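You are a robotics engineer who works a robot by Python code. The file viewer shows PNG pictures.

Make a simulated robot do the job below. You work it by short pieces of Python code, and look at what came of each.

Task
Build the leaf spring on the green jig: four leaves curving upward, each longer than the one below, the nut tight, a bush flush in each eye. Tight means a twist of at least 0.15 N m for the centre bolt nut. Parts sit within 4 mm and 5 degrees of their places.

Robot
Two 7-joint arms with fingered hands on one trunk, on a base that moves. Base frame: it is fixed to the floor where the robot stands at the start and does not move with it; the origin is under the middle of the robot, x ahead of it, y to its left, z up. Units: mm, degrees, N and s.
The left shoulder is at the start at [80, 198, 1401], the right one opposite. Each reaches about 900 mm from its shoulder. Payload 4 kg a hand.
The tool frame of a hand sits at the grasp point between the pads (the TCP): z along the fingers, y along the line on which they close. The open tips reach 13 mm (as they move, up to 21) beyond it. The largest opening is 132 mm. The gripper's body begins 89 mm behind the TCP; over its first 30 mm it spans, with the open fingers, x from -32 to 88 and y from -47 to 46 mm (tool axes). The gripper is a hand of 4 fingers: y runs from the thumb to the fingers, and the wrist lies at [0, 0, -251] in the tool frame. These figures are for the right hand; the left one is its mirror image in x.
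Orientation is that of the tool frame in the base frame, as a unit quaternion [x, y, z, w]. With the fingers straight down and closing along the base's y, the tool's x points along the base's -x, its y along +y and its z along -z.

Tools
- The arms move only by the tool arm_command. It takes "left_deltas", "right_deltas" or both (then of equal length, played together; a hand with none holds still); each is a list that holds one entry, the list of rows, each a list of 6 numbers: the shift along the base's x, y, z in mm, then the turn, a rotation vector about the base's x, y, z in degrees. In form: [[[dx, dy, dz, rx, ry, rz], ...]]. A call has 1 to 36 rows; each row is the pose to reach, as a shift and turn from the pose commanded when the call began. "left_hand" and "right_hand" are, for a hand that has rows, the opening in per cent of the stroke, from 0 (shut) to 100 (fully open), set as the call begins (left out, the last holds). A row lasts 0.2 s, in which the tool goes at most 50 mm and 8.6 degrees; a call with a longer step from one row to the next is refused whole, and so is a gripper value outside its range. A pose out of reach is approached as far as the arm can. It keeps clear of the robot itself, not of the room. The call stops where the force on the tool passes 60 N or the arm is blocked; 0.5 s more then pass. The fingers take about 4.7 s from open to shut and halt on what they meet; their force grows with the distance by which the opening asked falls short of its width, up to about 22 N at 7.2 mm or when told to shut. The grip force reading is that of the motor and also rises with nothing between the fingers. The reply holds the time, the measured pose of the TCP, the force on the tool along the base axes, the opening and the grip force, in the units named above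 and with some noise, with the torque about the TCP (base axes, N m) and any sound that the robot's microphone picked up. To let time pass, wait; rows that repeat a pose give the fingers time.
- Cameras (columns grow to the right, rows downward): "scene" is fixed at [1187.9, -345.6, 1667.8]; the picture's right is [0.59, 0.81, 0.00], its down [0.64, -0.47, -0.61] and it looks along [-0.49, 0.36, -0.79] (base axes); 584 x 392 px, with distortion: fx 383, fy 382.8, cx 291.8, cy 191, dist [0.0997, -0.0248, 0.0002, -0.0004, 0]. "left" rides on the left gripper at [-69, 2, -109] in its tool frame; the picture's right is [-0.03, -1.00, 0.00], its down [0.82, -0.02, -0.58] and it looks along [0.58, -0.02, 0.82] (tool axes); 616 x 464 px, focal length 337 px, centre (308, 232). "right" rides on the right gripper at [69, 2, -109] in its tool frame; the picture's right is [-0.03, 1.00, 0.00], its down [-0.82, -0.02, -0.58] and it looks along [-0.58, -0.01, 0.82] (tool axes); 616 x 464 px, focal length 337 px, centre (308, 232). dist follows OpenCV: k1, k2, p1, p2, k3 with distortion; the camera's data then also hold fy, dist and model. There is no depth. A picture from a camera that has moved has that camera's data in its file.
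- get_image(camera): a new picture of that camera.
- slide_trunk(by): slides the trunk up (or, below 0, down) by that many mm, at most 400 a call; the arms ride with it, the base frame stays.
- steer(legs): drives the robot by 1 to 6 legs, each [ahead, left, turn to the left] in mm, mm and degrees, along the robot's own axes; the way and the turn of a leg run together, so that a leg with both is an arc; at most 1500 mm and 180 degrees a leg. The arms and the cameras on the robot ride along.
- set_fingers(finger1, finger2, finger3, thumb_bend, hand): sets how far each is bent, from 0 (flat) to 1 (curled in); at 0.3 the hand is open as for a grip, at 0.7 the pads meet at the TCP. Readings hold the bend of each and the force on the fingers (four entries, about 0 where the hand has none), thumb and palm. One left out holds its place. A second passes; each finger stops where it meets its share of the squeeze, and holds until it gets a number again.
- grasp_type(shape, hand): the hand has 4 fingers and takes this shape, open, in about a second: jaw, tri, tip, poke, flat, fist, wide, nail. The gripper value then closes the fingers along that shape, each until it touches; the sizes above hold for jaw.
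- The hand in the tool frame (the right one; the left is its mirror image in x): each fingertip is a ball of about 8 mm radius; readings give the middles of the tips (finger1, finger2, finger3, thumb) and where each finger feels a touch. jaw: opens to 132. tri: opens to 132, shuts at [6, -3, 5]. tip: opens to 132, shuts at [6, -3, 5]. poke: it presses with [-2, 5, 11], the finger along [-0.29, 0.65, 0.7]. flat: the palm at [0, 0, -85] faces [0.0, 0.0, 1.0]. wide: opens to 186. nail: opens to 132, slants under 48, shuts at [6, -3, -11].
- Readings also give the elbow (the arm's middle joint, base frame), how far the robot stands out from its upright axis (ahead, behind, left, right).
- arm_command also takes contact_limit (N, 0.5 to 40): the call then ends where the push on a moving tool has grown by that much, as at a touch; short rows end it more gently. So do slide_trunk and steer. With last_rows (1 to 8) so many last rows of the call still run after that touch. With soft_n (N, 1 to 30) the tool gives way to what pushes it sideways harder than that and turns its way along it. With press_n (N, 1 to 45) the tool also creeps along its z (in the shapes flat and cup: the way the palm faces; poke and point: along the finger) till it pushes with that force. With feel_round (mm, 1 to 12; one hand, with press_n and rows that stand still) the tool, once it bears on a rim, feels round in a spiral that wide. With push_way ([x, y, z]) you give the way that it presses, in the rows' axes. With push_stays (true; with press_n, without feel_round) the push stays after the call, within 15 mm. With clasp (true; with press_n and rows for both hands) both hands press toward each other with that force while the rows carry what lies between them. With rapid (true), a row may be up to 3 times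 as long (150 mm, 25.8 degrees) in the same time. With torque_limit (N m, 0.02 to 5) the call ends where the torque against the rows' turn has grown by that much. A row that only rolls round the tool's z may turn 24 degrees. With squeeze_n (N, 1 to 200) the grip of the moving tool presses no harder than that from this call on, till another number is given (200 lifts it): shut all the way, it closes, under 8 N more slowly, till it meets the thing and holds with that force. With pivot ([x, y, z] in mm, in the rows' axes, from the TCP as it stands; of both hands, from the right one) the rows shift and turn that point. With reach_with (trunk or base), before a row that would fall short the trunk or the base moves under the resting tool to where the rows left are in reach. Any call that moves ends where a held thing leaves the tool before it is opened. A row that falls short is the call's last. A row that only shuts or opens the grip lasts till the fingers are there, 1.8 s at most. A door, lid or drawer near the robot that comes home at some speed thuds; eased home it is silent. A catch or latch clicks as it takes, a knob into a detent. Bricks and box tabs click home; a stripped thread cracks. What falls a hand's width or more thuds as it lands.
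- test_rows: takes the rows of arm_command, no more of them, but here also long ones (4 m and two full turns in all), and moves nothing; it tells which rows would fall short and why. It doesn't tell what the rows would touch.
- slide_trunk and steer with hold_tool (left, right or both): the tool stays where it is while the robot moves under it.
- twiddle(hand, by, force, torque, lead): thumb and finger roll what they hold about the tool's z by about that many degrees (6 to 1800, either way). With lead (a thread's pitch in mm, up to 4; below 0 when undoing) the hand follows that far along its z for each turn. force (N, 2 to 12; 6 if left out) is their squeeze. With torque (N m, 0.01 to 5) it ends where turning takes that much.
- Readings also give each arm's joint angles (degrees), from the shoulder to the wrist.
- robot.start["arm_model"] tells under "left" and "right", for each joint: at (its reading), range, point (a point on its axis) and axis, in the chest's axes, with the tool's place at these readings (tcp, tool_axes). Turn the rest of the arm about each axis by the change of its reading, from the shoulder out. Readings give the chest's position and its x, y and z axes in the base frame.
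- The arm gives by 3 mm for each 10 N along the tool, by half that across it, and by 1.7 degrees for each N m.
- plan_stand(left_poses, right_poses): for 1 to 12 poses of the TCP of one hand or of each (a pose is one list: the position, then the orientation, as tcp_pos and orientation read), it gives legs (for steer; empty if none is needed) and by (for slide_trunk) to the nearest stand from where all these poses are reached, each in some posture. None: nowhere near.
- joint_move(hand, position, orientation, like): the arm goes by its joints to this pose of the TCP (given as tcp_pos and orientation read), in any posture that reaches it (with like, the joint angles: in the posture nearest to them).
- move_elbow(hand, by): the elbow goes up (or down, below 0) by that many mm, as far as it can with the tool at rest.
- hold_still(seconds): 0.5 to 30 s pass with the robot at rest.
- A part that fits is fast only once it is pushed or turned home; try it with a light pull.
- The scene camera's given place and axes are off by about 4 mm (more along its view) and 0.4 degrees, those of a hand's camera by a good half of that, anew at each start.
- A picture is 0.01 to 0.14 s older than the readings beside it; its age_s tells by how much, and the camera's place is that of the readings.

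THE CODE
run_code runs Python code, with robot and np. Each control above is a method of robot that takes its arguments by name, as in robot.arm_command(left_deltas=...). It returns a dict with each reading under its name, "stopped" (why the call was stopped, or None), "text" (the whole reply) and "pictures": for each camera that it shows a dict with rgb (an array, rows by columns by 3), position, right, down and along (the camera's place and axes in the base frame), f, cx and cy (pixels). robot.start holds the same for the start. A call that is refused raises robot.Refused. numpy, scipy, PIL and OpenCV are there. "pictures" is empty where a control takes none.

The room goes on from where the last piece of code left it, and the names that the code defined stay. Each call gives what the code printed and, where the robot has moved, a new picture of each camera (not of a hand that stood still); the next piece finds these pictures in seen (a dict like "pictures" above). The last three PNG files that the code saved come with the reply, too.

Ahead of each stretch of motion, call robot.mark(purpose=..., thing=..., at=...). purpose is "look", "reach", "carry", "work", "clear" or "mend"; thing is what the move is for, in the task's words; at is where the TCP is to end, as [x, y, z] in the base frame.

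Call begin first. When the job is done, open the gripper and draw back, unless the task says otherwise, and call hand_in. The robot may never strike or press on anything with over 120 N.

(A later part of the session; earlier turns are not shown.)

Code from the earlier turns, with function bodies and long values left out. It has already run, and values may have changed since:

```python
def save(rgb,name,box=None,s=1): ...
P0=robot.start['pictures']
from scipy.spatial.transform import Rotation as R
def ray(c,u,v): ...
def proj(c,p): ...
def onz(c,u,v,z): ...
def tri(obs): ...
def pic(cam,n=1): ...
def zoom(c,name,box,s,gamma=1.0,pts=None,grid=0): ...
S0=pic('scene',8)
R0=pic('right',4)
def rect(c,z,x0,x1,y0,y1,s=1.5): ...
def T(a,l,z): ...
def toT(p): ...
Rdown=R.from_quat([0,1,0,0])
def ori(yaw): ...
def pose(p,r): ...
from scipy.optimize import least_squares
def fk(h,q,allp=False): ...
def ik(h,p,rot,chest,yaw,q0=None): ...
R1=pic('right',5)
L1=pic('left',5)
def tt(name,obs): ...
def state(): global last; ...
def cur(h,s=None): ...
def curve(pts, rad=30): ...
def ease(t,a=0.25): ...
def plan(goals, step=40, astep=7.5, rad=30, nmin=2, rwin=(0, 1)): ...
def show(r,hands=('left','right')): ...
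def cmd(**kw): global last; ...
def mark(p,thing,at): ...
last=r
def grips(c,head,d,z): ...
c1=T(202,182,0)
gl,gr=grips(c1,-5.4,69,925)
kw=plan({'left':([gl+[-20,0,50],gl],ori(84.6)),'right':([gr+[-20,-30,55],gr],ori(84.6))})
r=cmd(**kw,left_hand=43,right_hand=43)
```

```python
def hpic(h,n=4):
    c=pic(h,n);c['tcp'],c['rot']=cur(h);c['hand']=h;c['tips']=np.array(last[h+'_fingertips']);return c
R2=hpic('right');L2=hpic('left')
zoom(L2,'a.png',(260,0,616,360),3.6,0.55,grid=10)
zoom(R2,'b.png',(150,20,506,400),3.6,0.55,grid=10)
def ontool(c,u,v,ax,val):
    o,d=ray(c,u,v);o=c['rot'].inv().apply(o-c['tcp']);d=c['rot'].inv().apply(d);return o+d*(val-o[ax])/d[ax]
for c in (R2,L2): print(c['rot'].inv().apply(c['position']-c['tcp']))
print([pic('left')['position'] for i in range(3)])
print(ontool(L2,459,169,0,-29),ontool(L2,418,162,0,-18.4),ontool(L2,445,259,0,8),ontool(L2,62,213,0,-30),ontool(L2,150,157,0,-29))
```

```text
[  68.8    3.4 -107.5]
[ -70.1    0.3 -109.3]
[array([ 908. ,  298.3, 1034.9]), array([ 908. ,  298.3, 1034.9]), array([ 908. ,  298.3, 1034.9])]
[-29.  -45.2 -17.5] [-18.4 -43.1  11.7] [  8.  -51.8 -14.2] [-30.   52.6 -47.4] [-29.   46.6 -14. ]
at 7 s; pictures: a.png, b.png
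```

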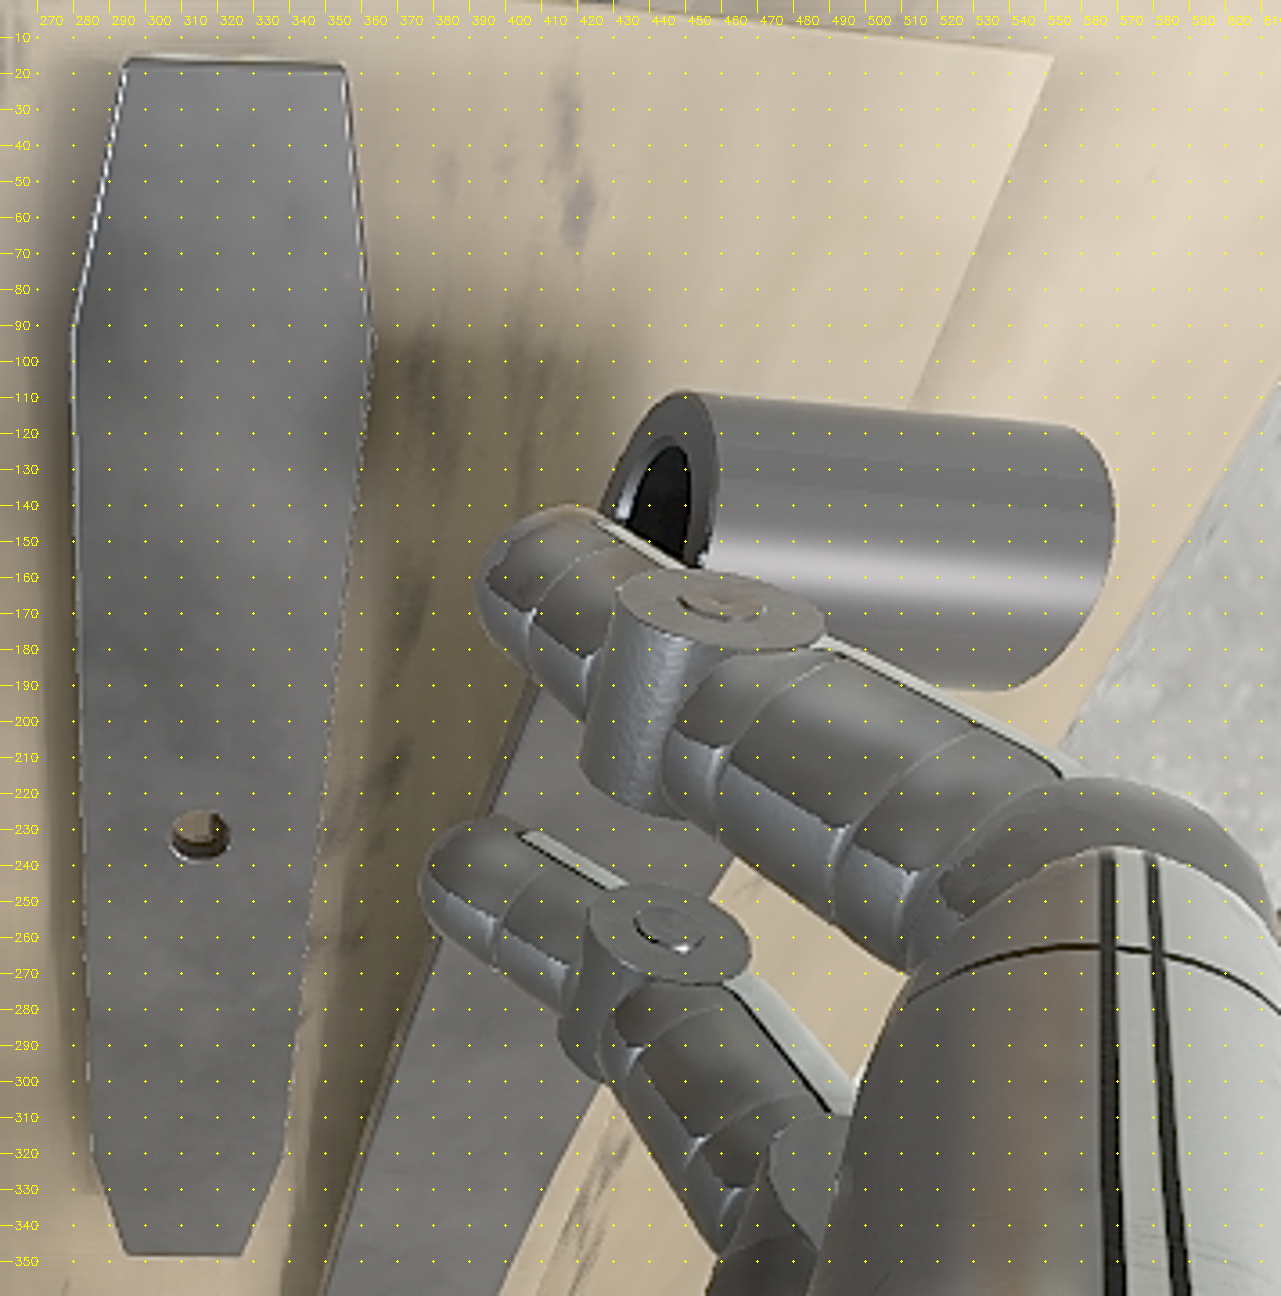

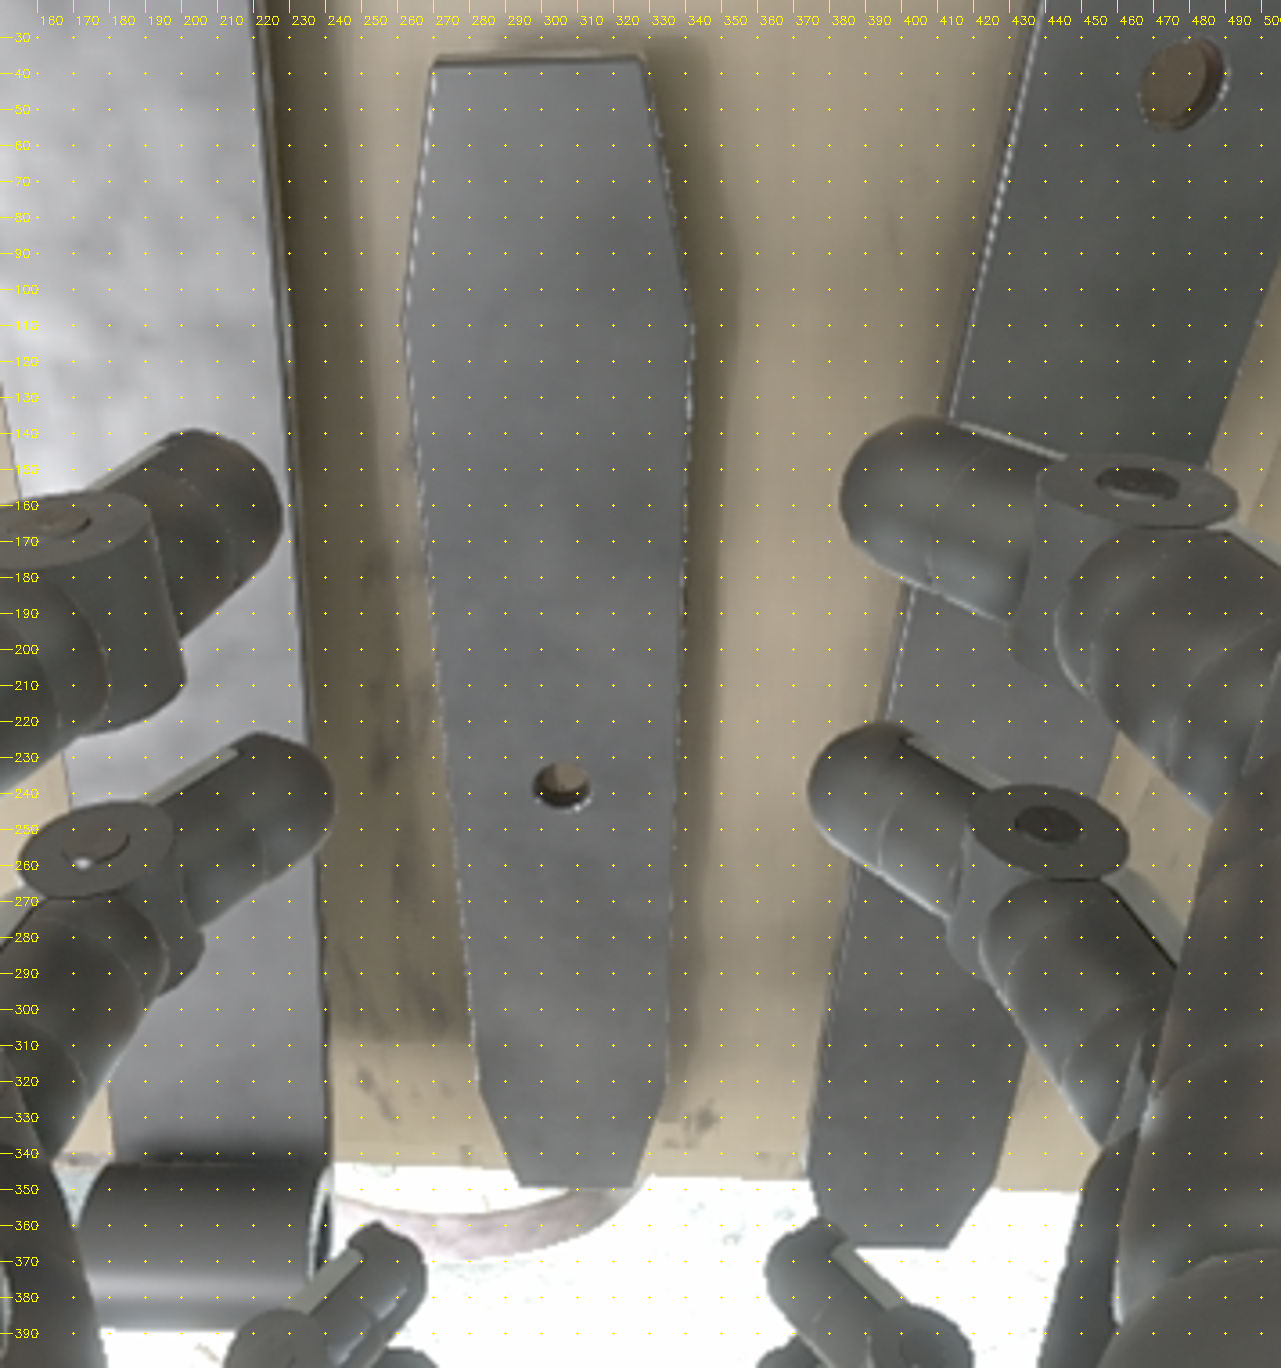

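```python
h1=tt('hole1',[(L2,315.3,231.7),(R2,305.7,238)])
e1=tt('endL near',[(L2,294.3,17.3),(R2,325,349.3)])
e2=tt('endL far',[(L2,355,18.7),(R2,294,349.2)])
e3=tt('endR near',[(L2,294.8,348.2),(R2,328,37)])
e4=tt('endR far',[(L2,326.7,348.7),(R2,270,38)])
s1=tt('shL near',[(L2,279.7,93),(R2,334.8,323)])
s2=tt('shL far',[(L2,363.8,95),(R2,282.5,322.5)])
s3=tt('shR near',[(L2,285.3,321),(R2,342.5,108)])
s4=tt('shR far',[(L2,339,322),(R2,261.5,108)])
tt('hole3',[(L2,210,340),(R2,478.5,43)])
tt('L3 endL',[(L2,186,21),(R2,383,365.5)]);tt('L3 endL',[(L2,115,16),(R2,412.5,366.5)])
# long leaf near edge, assuming z=845+s^2/2500
def edge(c,u,v):
    z=850
    for i in range(20):
        p=toT(onz(c,u,v,z));z=845+(p[1]+28)**2/2500
    return p
for c,u,v in [(R2,222,25),(R2,229,110),(R2,234,200),(R2,239,300),(R2,241,338),(L2,406,190),(L2,380,263),(L2,350,350)]: print(edge(c,u,v))
for z in (900,905,910):print(toT(onz(L2,459,135,z)),toT(onz(L2,569,140,z)))
for c,o in ((L2,R2),(R2,L2)):
    print(proj(c,c['tcp']+c['rot'].apply(c['tips'])),proj(c,o['tcp']+o['rot'].apply(o['tips'])))
```

```text
hole1 [901.2 162.6 842.5] T [204.3 184.5 842.5] [1.3, 1.3]
endL near [899.3 289.6 844. ] T [178.9 308.9 844. ] [0.9, 0.9]
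endL far [928.  286.8 843.5] T [207.6 311.6 843.5] [1.2, 1.2]
endR near [874.9  40.7 848.7] T [201.1  59.9 848.7] [1.6, 1.6]
endR far [903.   37.7 848.2] T [229.3  62.2 848.2] [1.9, 1.9]
shL near [887.8 255.7 842.7] T [173.8 273.5 842.7] [1.1, 1.1]
shL far [933.  251.1 841.6] T [219.1 277.4 841.6] [1.4, 1.4]
shR near [870.1  75.3 846.6] T [189.9  92.9 846.6] [1.6, 1.6]
shR far [914.6  70.1 845.5] T [234.6  96.2 845.5] [2.3, 2.3]
hole3 [800.8  52.9 845.4] T [126.   58.1 845.4] [0.8, 0.8]
L3 endL [851.2 292.6 861.8] T [131.  303.  861.8] [2.4, 2.4]
L3 endL [823.8 296.5 862.9] T [103.3 301.8 862.9] [0.2, 0.2]
[250.  58. 848.]
[248.9  96.4 851.2]
[248.4 147.8 857.4]
[247.4 221.  869.8]
[246.6 253.7 876.8]
[247.4 239.2 873.5]
[249.9 177.6 861.9]
[252.3  62.8 848.3]
[251.7 279.3 900. ] [297.2 282.4 900. ]
[249.2 280.7 905. ] [293.1 283.7 905. ]
[246.8 282.2 910. ] [288.9 285.1 910. ]
[[204.9 165.3]
 [218.8 244.2]
 [385.8 249.4]
 [402.5 169.7]] [[250.6 413.2]
 [246.1 381.5]
 [365.8 384.1]
 [358.6 414.6]]
[[402.9 163.3]
 [390.8 245.1]
 [220.7 247.7]
 [203.8 167.7]] [[372.1 410.5]
 [376.8 377.2]
 [257.  378.7]
 [262.9 410. ]]
at 7 s; pictures: none, as the robot has not moved
```

```python
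zoom(L2,'a.png',(0,110,330,440),4,0.5,grid=10)
zoom(R2,'b.png',(330,110,616,440),4,0.5,grid=10)
zoom(R1,'c.png',(400,110,616,440),4,0.5,grid=10)
```

```text
at 7 s; pictures: a.png, b.png, c.png
```

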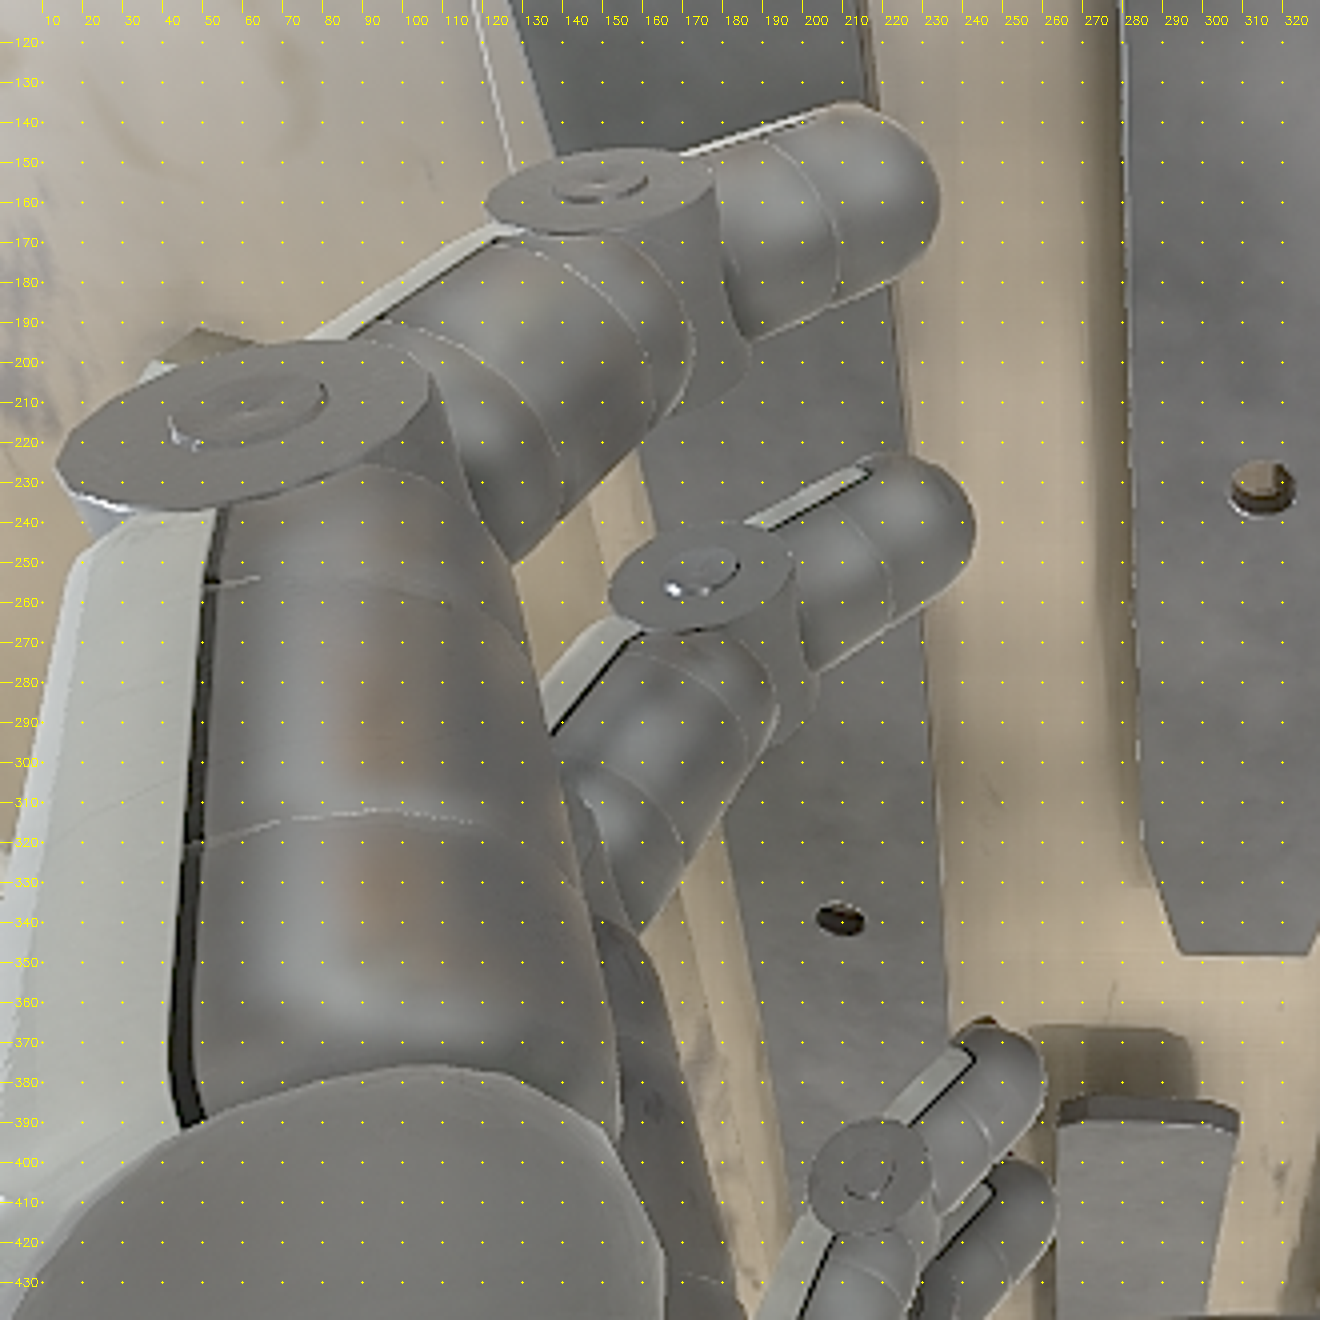

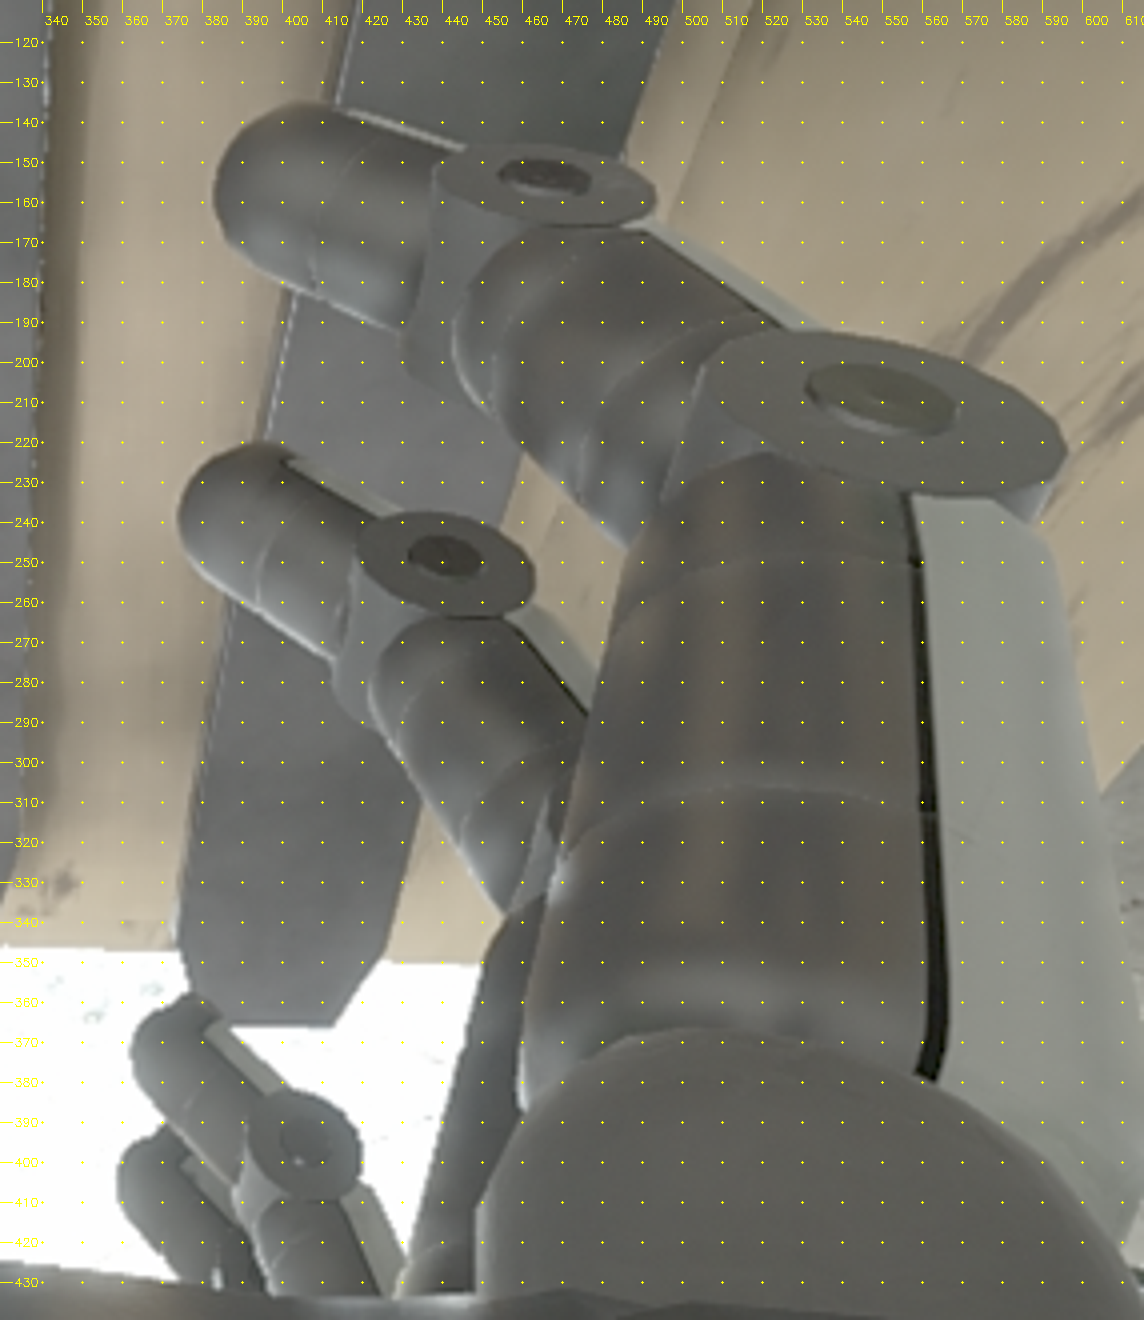

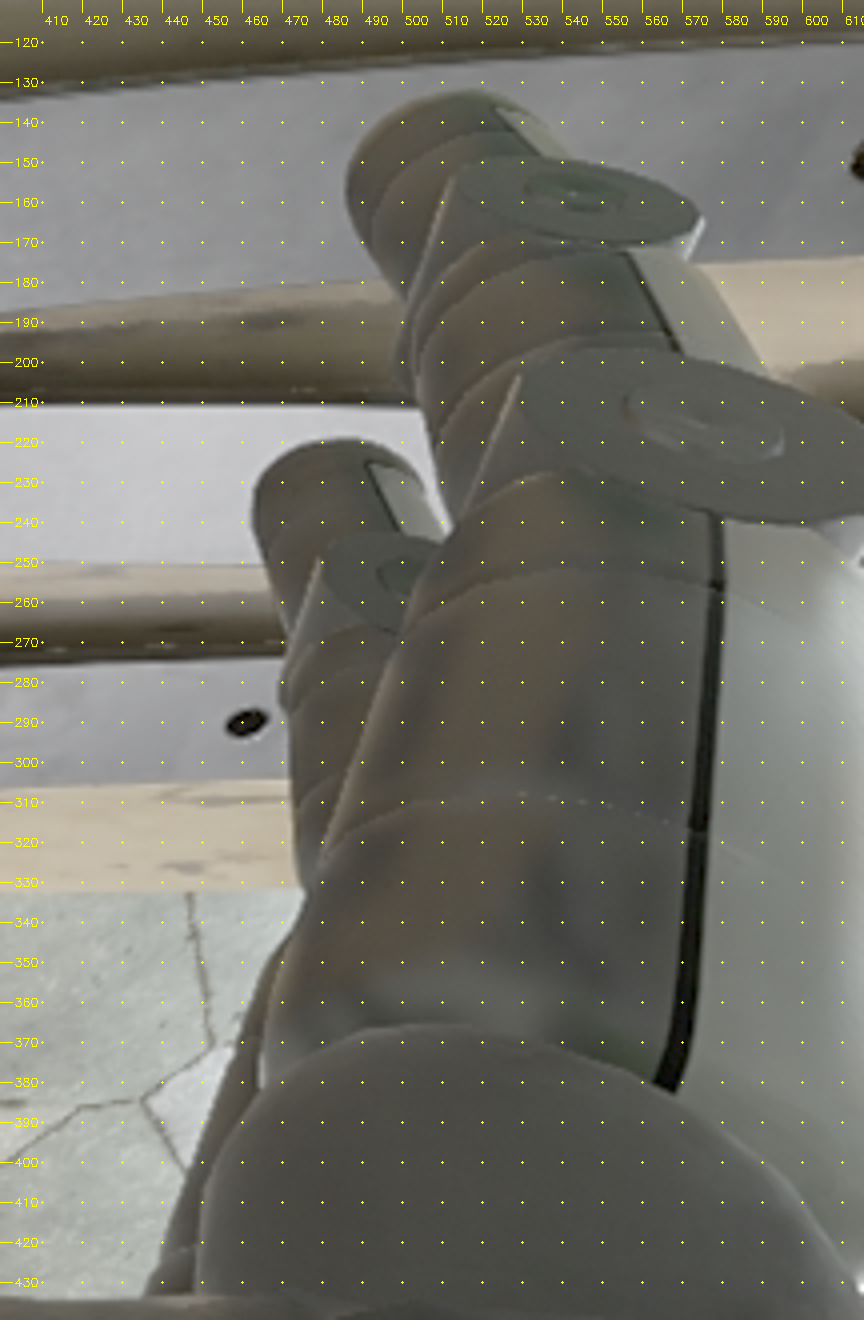

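```python
MOUNT={}
for h,cs in (('right',[(P0['right'],robot.start),(R2,last)]),('left',[(P0['left'],robot.start),(L2,last)])):
    Ms=[cur(h,s)[1].inv()*R.from_matrix(np.c_[c['right'],c['down'],c['along']]) for c,s in cs]
    print(h,[m.as_rotvec(degrees=True) for m in Ms])
    MOUNT[h]=(np.array([69. if h=='right' else -69.,2,-109]),R.concatenate(Ms).mean())
def camtool(c,h):
    Rc=R.from_matrix(np.c_[c['right'],c['down'],c['along']]);Rt=Rc*MOUNT[h][1].inv()
    return np.array(c['position'])-Rt.apply(MOUNT[h][0]),Rt
def corr(c,x):
    Rc=np.c_[c['right'],c['down'],c['along']];d=dict(c)
    d['position']=np.array(c['position'])+Rc@x[:3]
    Rn=Rc@R.from_rotvec(x[3:6],degrees=True).as_matrix()
    d['right'],d['down'],d['along']=Rn.T;return d
V={'S0':(S0,'scene'),'R0':(R0,'right'),'R1':(R1,'right'),'R2':(R2,'right'),'L1':(L1,'left'),'L2':(L2,'left')}
F={
'hole2':[('S0',252.7,277),('R0',297.3,401.5),('R1',315,234.2)],
'hole4':[('S0',326.4,278),('R1',461.2,290.2)],
'l3e':[('S0',237,243.5),('R0',303.3,383.3),('R1',308.5,156)],
'l3eb':[('S0',241.5,252.5),('R1',310,190.5)],
'bush1':[('R0',195.4,348.6),('R1',133,136.5)],
'bush2':[('R0',252.4,353.7),('R1',222.3,132.2)],
'bolt':[('S0',286.8,175),('L1',512,117.6)],
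'scFL':[('S0',311.2,192.3),('L1',423.2,56)],
'scNL':[('S0',300.7,175.9),('L1',408.7,128.8)],
'scFR':[('S0',273,206.8),('L1',552,59.5),('R0',420,328.7),('R1',501.5,12.3)],
'scNR':[('S0',263.4,189.3),('R0',440.7,291)],
'plFR':[('S0',270.8,213.3),('R0',406,331.5),('R1',475,34.5),('L1',568.3,43.3)],
'chFR':[('R0',456,372.5),('R1',599,15.7),('L1',559.3,70.7)],
'nut':[('S0',342.7,174.3),('L1',296.1,75.8)],
'hole1':[('L2',315.3,231.7),('R2',305.7,238),('S0',385.6,220.5)],
'e1':[('L2',294.3,17.8),('R2',325,349.3),('S0',419.5,196.7)],
'e2':[('L2',355,19.2),('R2',294,349.2),('S0',426.3,203.6)],
'e3':[('L2',294.8,348.2),('R2',328,37)],
'e4':[('L2',326.7,348.7),('R2',270,38)],
's1':[('L2',279.7,93),('R2',334.8,323)],
's2':[('L2',363.8,95),('R2',282.5,322.5)],
's3':[('L2',285.3,321),('R2',342.5,108)],
's4':[('L2',339,322),('R2',261.5,108)],
'hole3':[('L2',209.3,339.3),('R2',478.5,43),('S0',327.2,214.9)],
}
def tipw(view,t):
    c,h=V[view];p,Rt=camtool(c,h);return p+Rt.apply(t)
wl,wr=36.0,35.7
KN=[('L2',tipw('L2',[-18,wl,5]),211,158.7),('L2',tipw('L2',[18,wl,5]),224,242.2),('L2',tipw('L2',[18,-wl,5]),395.8,245.8),('L2',tipw('L2',[-18,-wl,5]),416,163.3),
('R2',tipw('R2',[18,wr,5]),406.7,158.4),('R2',tipw('R2',[-18,wr,5]),393.4,239.3),('R2',tipw('R2',[-18,-wr,5]),223,242.6),('R2',tipw('R2',[18,-wr,5]),204.3,162.4),
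('L2',tipw('R2',[-18,wr,5]),246.7,380),('L2',tipw('R2',[18,wr,5]),251.3,412),('R2',tipw('L2',[18,wl,5]),376.3,373.2),('R2',tipw('L2',[-18,wl,5]),371,405),('R2',tipw('L2',[18,-wl,5]),254.3,374.2)]
def BA(verbose=True,wk=2.0):
    global CX,PT
    names=list(F);p0=np.array([tri([(V[v][0],u,w) for v,u,w in F[n]])[0] for n in names])
    def res(x):
        X={'scene':x[:6],'left':x[6:12],'right':x[12:18]};C={k:corr(c,X[h]) for k,(c,h) in V.items()};P=x[18:].reshape(-1,3);o=[]
        for n,p in zip(names,P):
            for v,u,w in F[n]: o+=list((proj(C[v],p)[0]-[u,w])/(0.4 if v[0]=='S' else 0.7))
        for v,p,u,w in KN: o+=list((proj(C[v],p)[0]-[u,w])/wk)
        return np.r_[o,x[:6]/[3,3,5,.3,.3,.3],x[6:12]/[2,2,3,.2,.2,.2],x[12:18]/[2,2,3,.2,.2,.2]]
    s=least_squares(res,np.r_[np.zeros(18),p0.ravel()],loss='soft_l1',f_scale=1.5);x=s.x
    CX={'scene':x[:6],'left':x[6:12],'right':x[12:18]};PT=dict(zip(names,x[18:].reshape(-1,3)))
    print({k:v.round(2).tolist() for k,v in CX.items()},'rms',np.sqrt(np.mean(s.fun**2)))
    i=0
    for n in names:
        k=2*len(F[n])
        if verbose: print(n,toT(PT[n]),s.fun[i:i+k])
        i+=k
    print(s.fun[i:-18])
BA()
def cc(c,h=None): return corr(c,CX[h or c['hand']])
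for view,pts in (('R2',[(465.5,154,27),(549.5,209,28),(441,248.5,-9)]),('R1',[(543.5,157.5,27),(575,215.5,28)])):
    c=cc(V[view][0],'right');c['tcp'],c['rot']=camtool(V[view][0],'right')
    print(view,[ontool(c,u,v,0,x) for u,v,x in pts])
print(toT(camtool(L2,'left')[0]),toT(camtool(R2,'right')[0]))
for c,u,v in [(R2,222,25),(R2,229,110),(R2,234,200),(R2,239,300),(R2,241,338),(L2,406,190),(L2,380,263),(L2,350,350)]: print(edge(cc(c),u,v))
```

```text
right [array([-27.5, -28.1,  88.4]), array([-27.4, -28.1,  88.3])]
left [array([-27.4,  28.2, -88.3]), array([-27.4,  28.1, -88.3])]
{'scene': [0.07, 1.02, -4.68, -0.09, 0.19, 0.12], 'left': [-1.53, 0.98, 1.99, 0.21, -0.04, 0.25], 'right': [-0.36, 2.18, -1.07, 0.18, -0.13, -0.06]} rms 0.5961515910649674
hole2 [ 202.1 -178.4  845.1] [ 0.4 -0.  -0.3  0.2 -0.1 -0.2]
hole4 [277.3 -27.  844.2] [-0.3  0.3  0.3  0. ]
l3e [ 117.3 -182.6  867.9] [ 0.3 -0.  -0.2  0.1 -0.  -0.1]
l3eb [ 144.7 -182.   868.7] [-0.1  0.   0.1  0. ]
bush1 [ 109.9 -319.   840. ] [-0.2  0.1  0.2 -0.1]
bush2 [ 107.8 -248.7  840.6] [-0.2  0.   0.1 -0. ]
bolt [  2.7   2.5 901.8] [0.4 0.4 0.1 0.2]
scFL [ 34.9  59.9 833.6] [-0.2 -0.1 -0.1 -0.1]
scNL [-29.8  59.9 833.7] [-0.2 -0.2 -0.1 -0.1]
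scFR [ 35.  -54.7 834.5] [-0.3  0.2 -0.1  0.4 -0.3 -0.1  0.3  0.4]
scNR [-29.4 -54.7 835.5] [-0.1  0.1  0.1  0. ]
plFR [ 47.6 -66.6 829.5] [-0.1 -0.6 -0.3 -0.7  0.3  0.3  0.2 -0.1]
chFR [ 35.1 -28.8 887.7] [ 0.4 -1.6  0.4 -0.3  0.8 -1.1]
nut [ 15.2 172.  830.8] [0.5 0.2 0.2 0.2]
hole1 [203.8 185.2 843.9] [ 0.2 -0.   0.1  0.1 -0.3  0.1]
e1 [179.  307.7 846.4] [ 0.4 -0.   0.3 -0.3 -0.2 -0.9]
e2 [207.2 310.2 846.1] [-0.3  0.2  0.2  0.1  1.6  0.7]
e3 [200.2  60.6 848.1] [-0.4  0.  -0.2 -0. ]
e4 [228.4  62.8 847.9] [-0.5 -0.  -0.3  0. ]
s1 [173.9 273.1 844.9] [-0.1  0.  -0.2 -0. ]
s2 [218.7 276.7 843.8] [-0.1 -0.  -0.1  0. ]
s3 [189.1  94.  846.5] [-0.8  0.  -0.5 -0. ]
s4 [233.6  96.9 845.9] [-1.4 -0.1 -0.7  0.1]
hole3 [124.4  59.  843.8] [ 0.1  0.1 -0.1  0.2 -0.9 -0.2]
[ 1.   1.   0.6 -0.3  0.5 -0.7 -0.9  0.6 -0.6  0.   0.2 -0.7  2.  -0.6  3.3  0.4  0.4  0.2  0.3 -0.2 -0.8  1.8 -0.6  1.5  0.5  1.8]
R2 [array([ 27. ,  48.2, -13.8]), array([ 28. ,  53.4, -47.7]), array([ -9. ,  47.8, -14.2])]
R1 [array([ 27. ,  69.3, -17.7]), array([ 28. ,  57.1, -50.5])]
[193.4 250.6 925.9] [206.  112.1 925.7]
[251.3  58.8 848. ]
[250.1  97.5 851.3]
[249.6 149.4 857.6]
[248.5 223.  870.2]
[247.7 255.9 877.2]
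[245.7 237.9 873.3]
[247.8 177.  861.8]
[249.5  63.9 848.4]
at 7 s; pictures: none, as the robot has not moved
```

```python
cS=cc(S0,'scene');cR0=cc(R0,'right');cR1=cc(R1,'right');cL1=cc(L1,'left');cR2=cc(R2);cL2=cc(L2)
tt('board FL',[(cL2,553,15),(cS,454.3,237.7)])
tt('board NR',[(cR0,152.8,326.6),(cR1,64.3,112),(cS,158.3,276)])
tt('cradle',[(cR0,207.3,345),(cR1,153.5,135)])
tt('cradle2',[(cR0,262.3,350),(cR1,240,131.5)])
tt('L2end top',[(cL2,264,390),(cS,315.5,237.5),(cR0,423,408)])
zoom(L2,'a.png',(170,280,440,450),5,0.4,grid=10)
zoom(R0,'b.png',(270,340,470,440),7,0.35,grid=10)
zoom(R1,'c.png',(110,180,510,340),3.6,0.35,grid=10)
```

```text
board FL [1031.4  277.3  825.3] T [310.9 321.4 825.3] [1.3, 1.3]
board NR [ 689.1 -365.3  826.4] T [  93.9 -373.5  826.4] [0.2, 0.5, 0.3]
cradle [ 719.1 -302.6  831.9] T [ 111.7 -306.4  831.9] [0.2, 0.2]
cradle2 [ 730.7 -234.   832. ] T [ 110.4 -236.9  832. ] [0.0, 0.0]
L2end top [838.7 -16.1 852.5] T [176.1  -2.7 852.5] [0.4, 0.8, 0.9]
at 7 s; pictures: a.png, b.png, c.png
```

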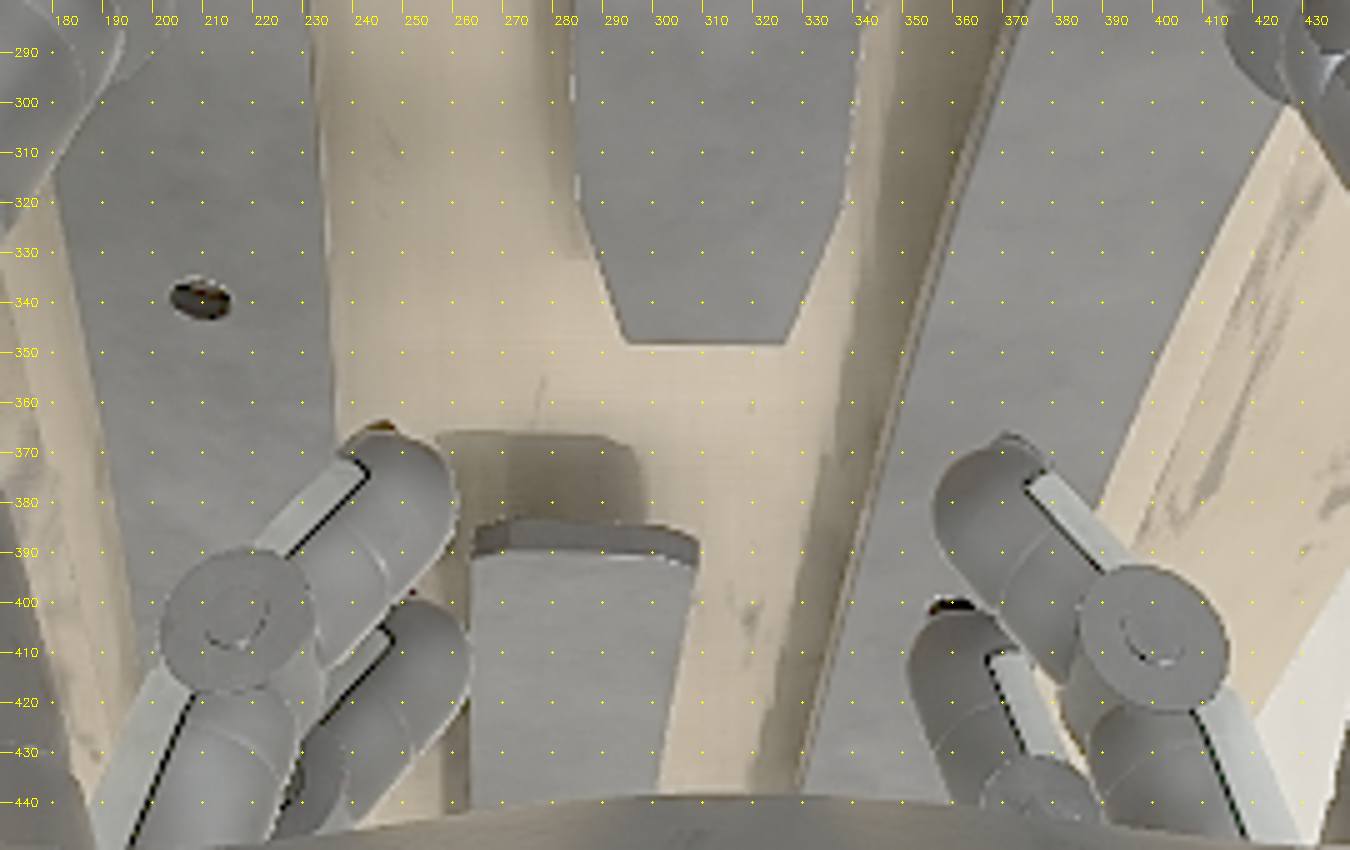

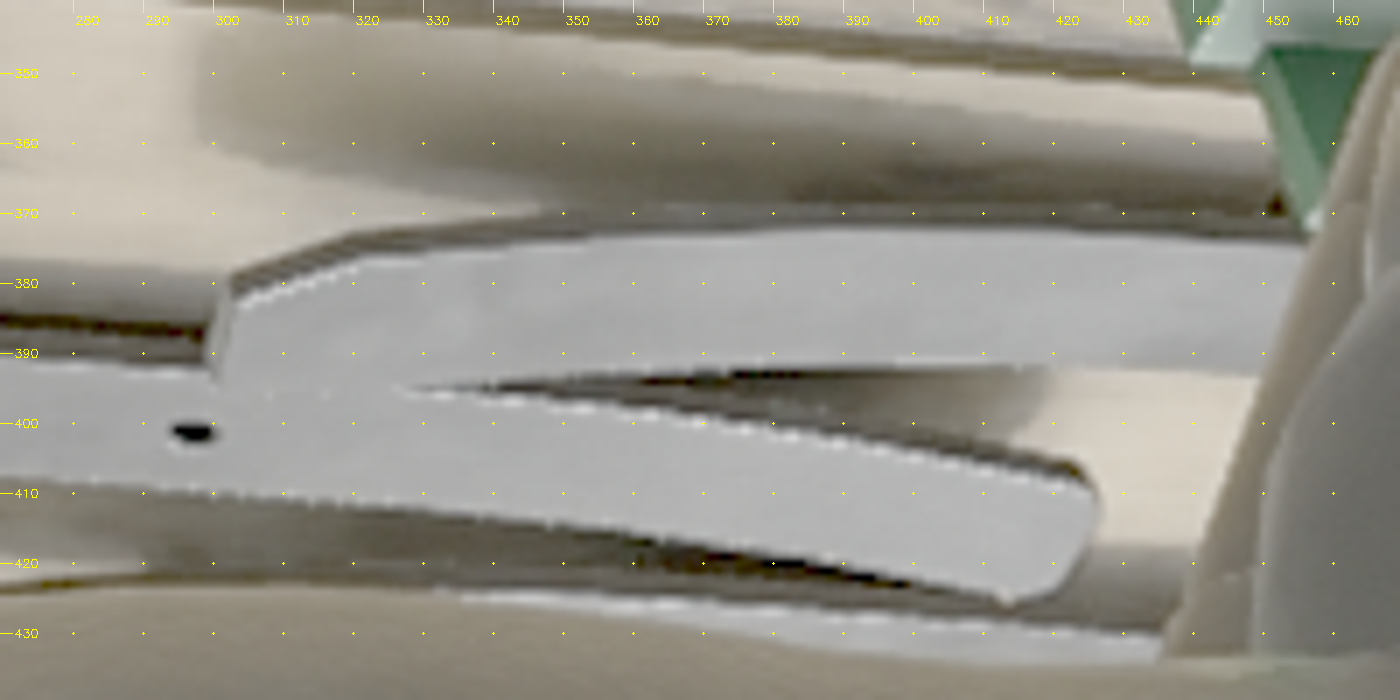

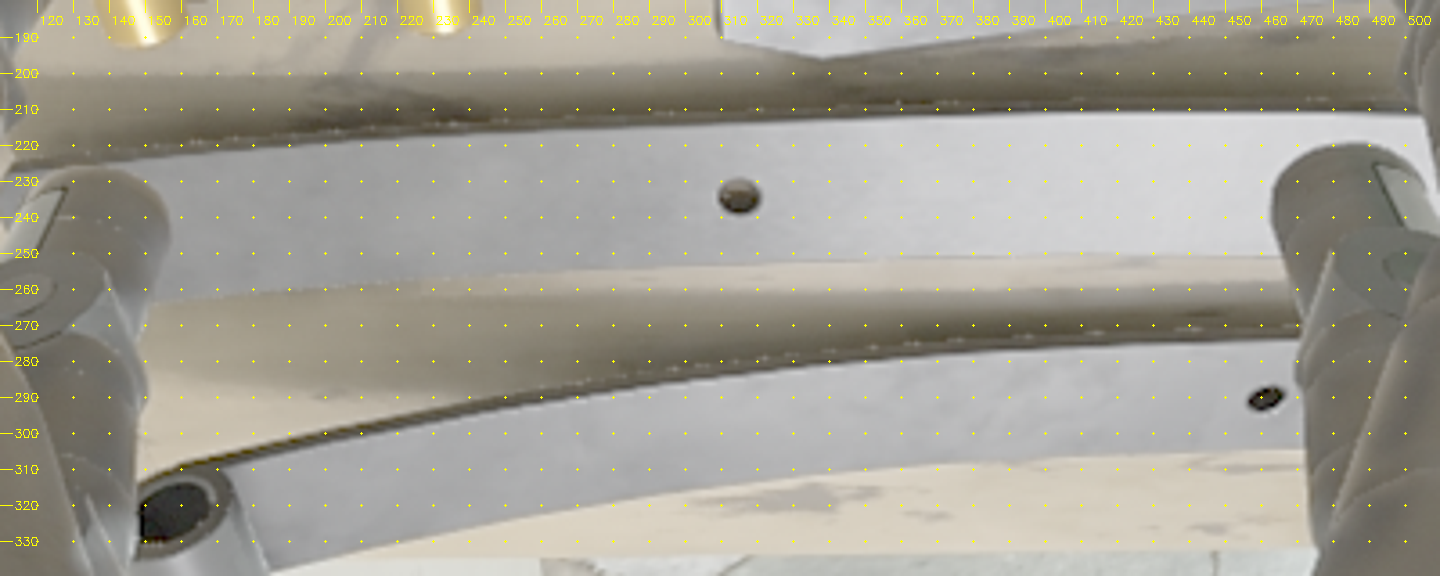

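```python
print('block face',toT(onz(cR0,290,385,827)),toT(onz(cR0,268,384,827)))
CMD={}
def oT(hd): return ori(79.3+hd)
def true(h):
    c=robot.get_image(camera=h)['pictures'][h];return camtool(c,h)
def cur(h,s=None):
    if s is None: return true(h)
    return np.array(s[h+'_tcp_pos'],float),R.from_quat(s[h+'_orientation'])
def hpic(h,n=4):
    c=pic(h,n);p,ro=camtool(c,h);d=corr(c,CX[h]);d['tcp'],d['rot']=p,ro;d['hand']=h;d['raw']=c;return d
def where():
    for h in ('left','right'):
        p,ro=true(h);print(h,'cam T',toT(p).round(2).tolist(),((ro*Rdown.inv()).as_euler('ZYX',degrees=True)-[79.3,0,0]).round(2).tolist())
tg=T(203,44,862)
mark('reach','shortest leaf',T(194,116,847))
r=cmd(**plan({'right':([T(203,48,890),tg],oT(-2))},step=30),right_hand=38)
where()
```

```text
block face [ 192.5 -190.6  827. ] [ 195.1 -222.1  827. ]
t 8.9 stopped: None
   right joints allow a turn about the tool's z of: [170.0, -170.0]
   chest position: [335.4, 67.6, 1396.5]
right T [201.8  42.8 862.3] ypr [77.5  0.2  0.3] F [-0.7, 1.2, 1.0] M [0.02, -0.05, 0.02] w 49.4 g 0.1 [0.0, 0.0, 0.0, 0.0, 0.1, 0.1]
left cam T [193.67, 250.79, 925.74] [4.99, -0.05, 0.19]
right cam T [202.79, 43.52, 861.48] [-1.73, 0.26, 0.35]
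at 9 s; pictures: scene, right
```

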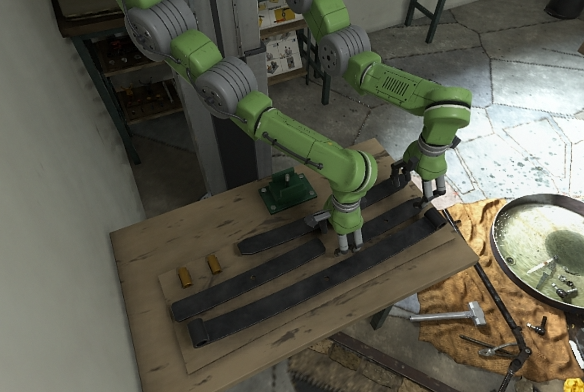

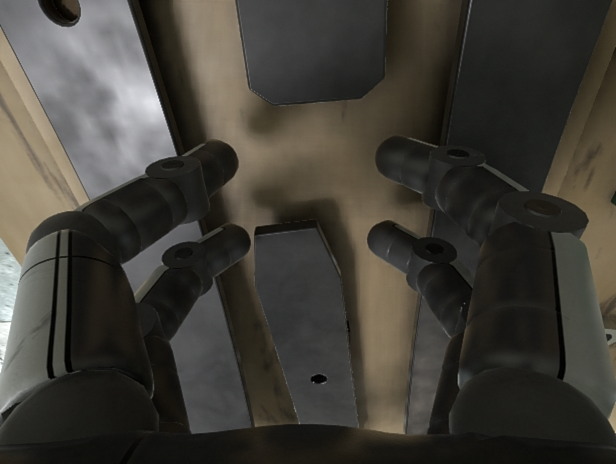

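```python
R3=hpic('right')
pts=[PT[k] for k in('e3','e4','s3','s4','hole1','hole4')]+[T(249.4,60,848),T(249,98,851),T(248.7,134,855),T(147,59,844),T(145.9,98,844.5),T(144.9,134,846)]
zoom(R3,'a.png',(170,190,470,440),4.5,0.5,pts=proj(R3,pts),grid=10)
zoom(R3,'b.png',(20,0,480,140),3,0.5,pts=proj(R3,pts),grid=10)
```

```text
at 9 s; pictures: a.png, b.png
```

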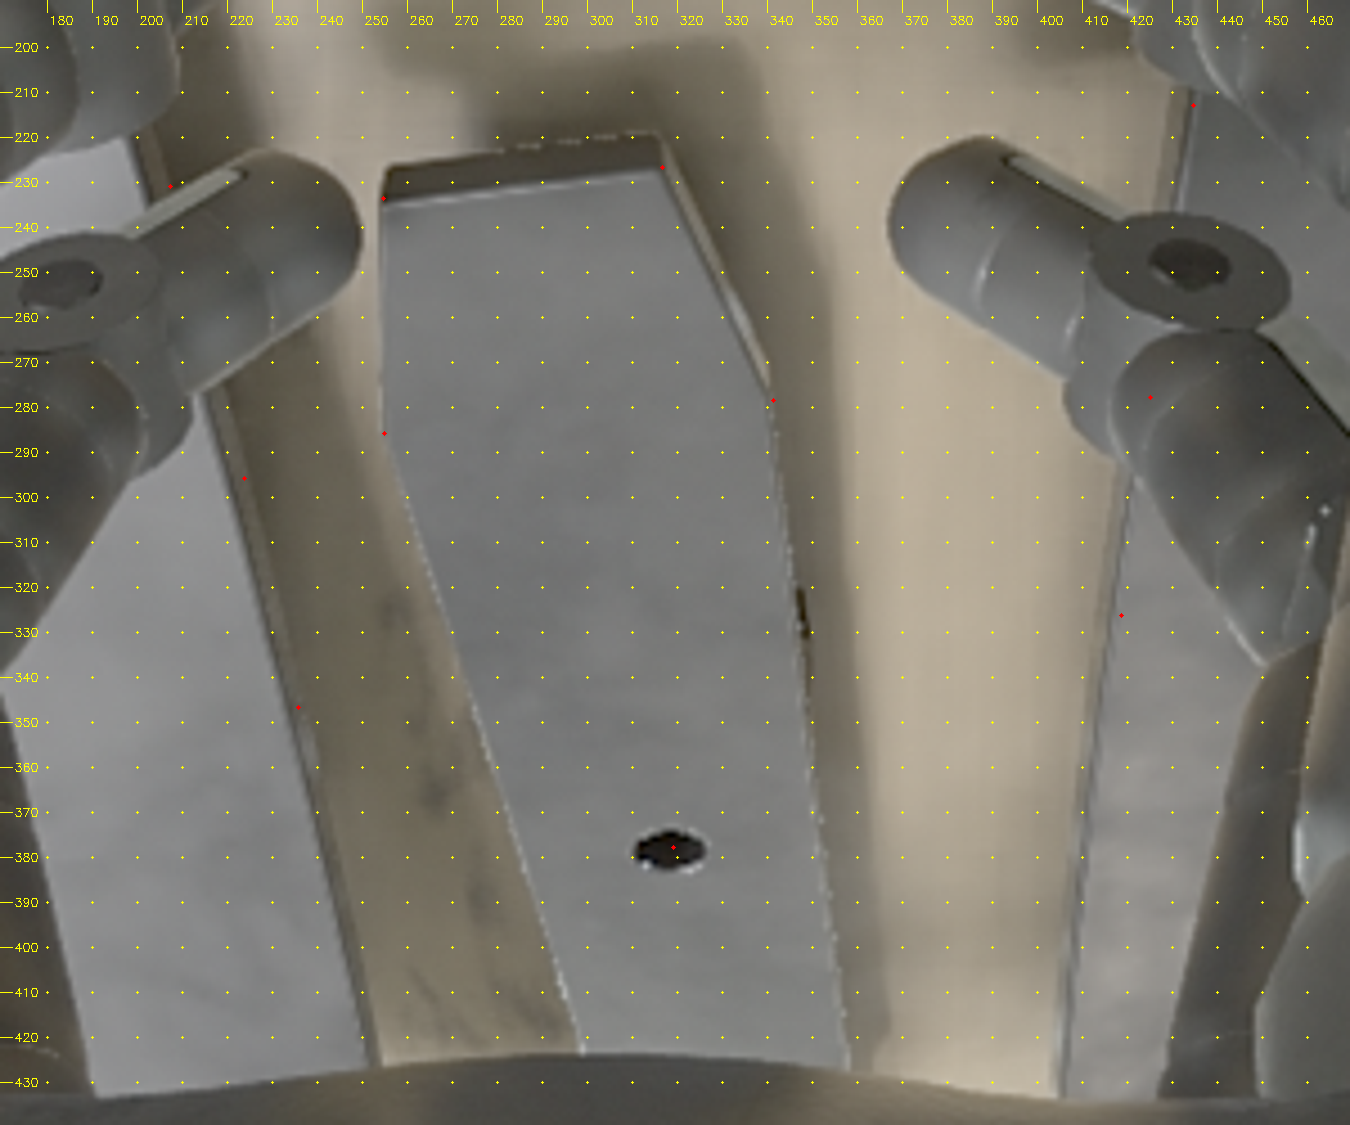

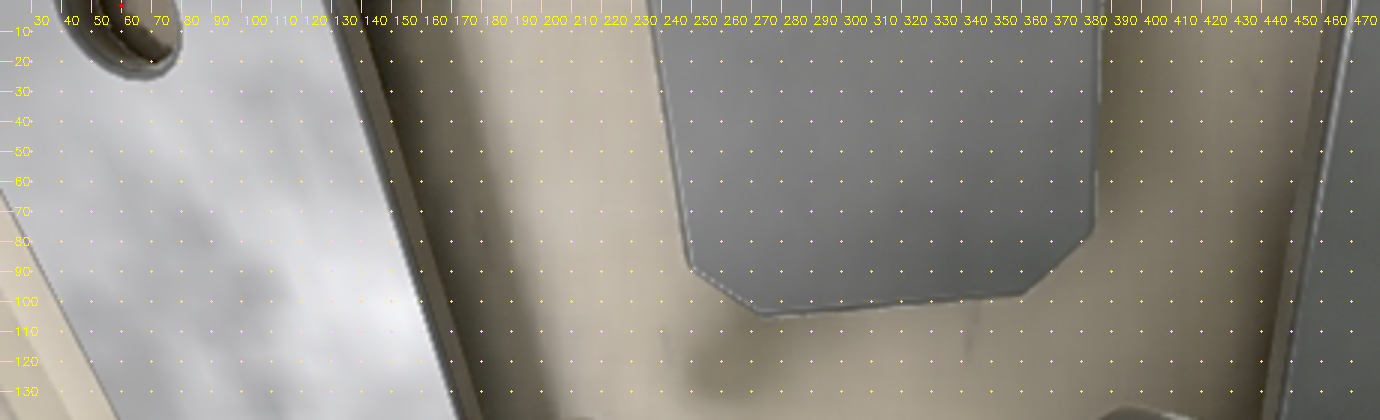

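```python
print(toT(onz(R3,316,227,848.1)),[ (z,toT(onz(R3,315,218.7,z))) for z in (843,842,841)])
r=cmd(**plan({'right':([T(204,44,849),T(196.5,82,848),T(195,116.5,847.2)],oT(-3.5))},step=8,rad=8),contact_limit=6)
where()
```

```text
[200.5  60.7 848.1] [(843, array([200.8,  59.5, 843. ])), (842, array([200.8,  60.2, 842. ])), (841, array([200.8,  60.8, 841. ]))]
t 13.4 stopped: None
   right joints allow a turn about the tool's z of: [160.0, -180.0]
   chest position: [335.3, 67.8, 1396.5]
right T [194.2 116.7 849.1] ypr [75.7 -0.2 -0.3] F [-0.2, -0.5, 0.3] M [-0.02, 0.02, 0.01] w 50.2 g 0.1 [0.0, 0.1, 0.0, 0.0, 0.5, 0.0]
left cam T [193.47, 250.75, 925.74] [4.99, -0.05, 0.19]
right cam T [194.87, 115.69, 847.19] [-3.53, -0.24, -0.08]
at 13 s; pictures: scene, right
```

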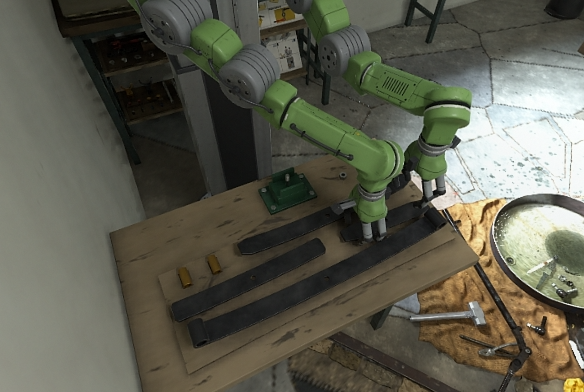

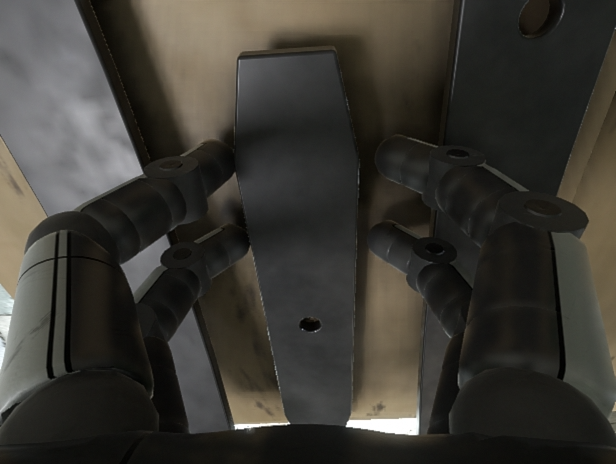

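```python
R4=hpic('right');L4=hpic('left')
zoom(R4,'a.png',(170,30,470,350),4,0.5,grid=10)
zoom(L4,'b.png',(200,0,500,400),3.3,0.5,grid=10)
```

```text
at 13 s; pictures: a.png, b.png
```

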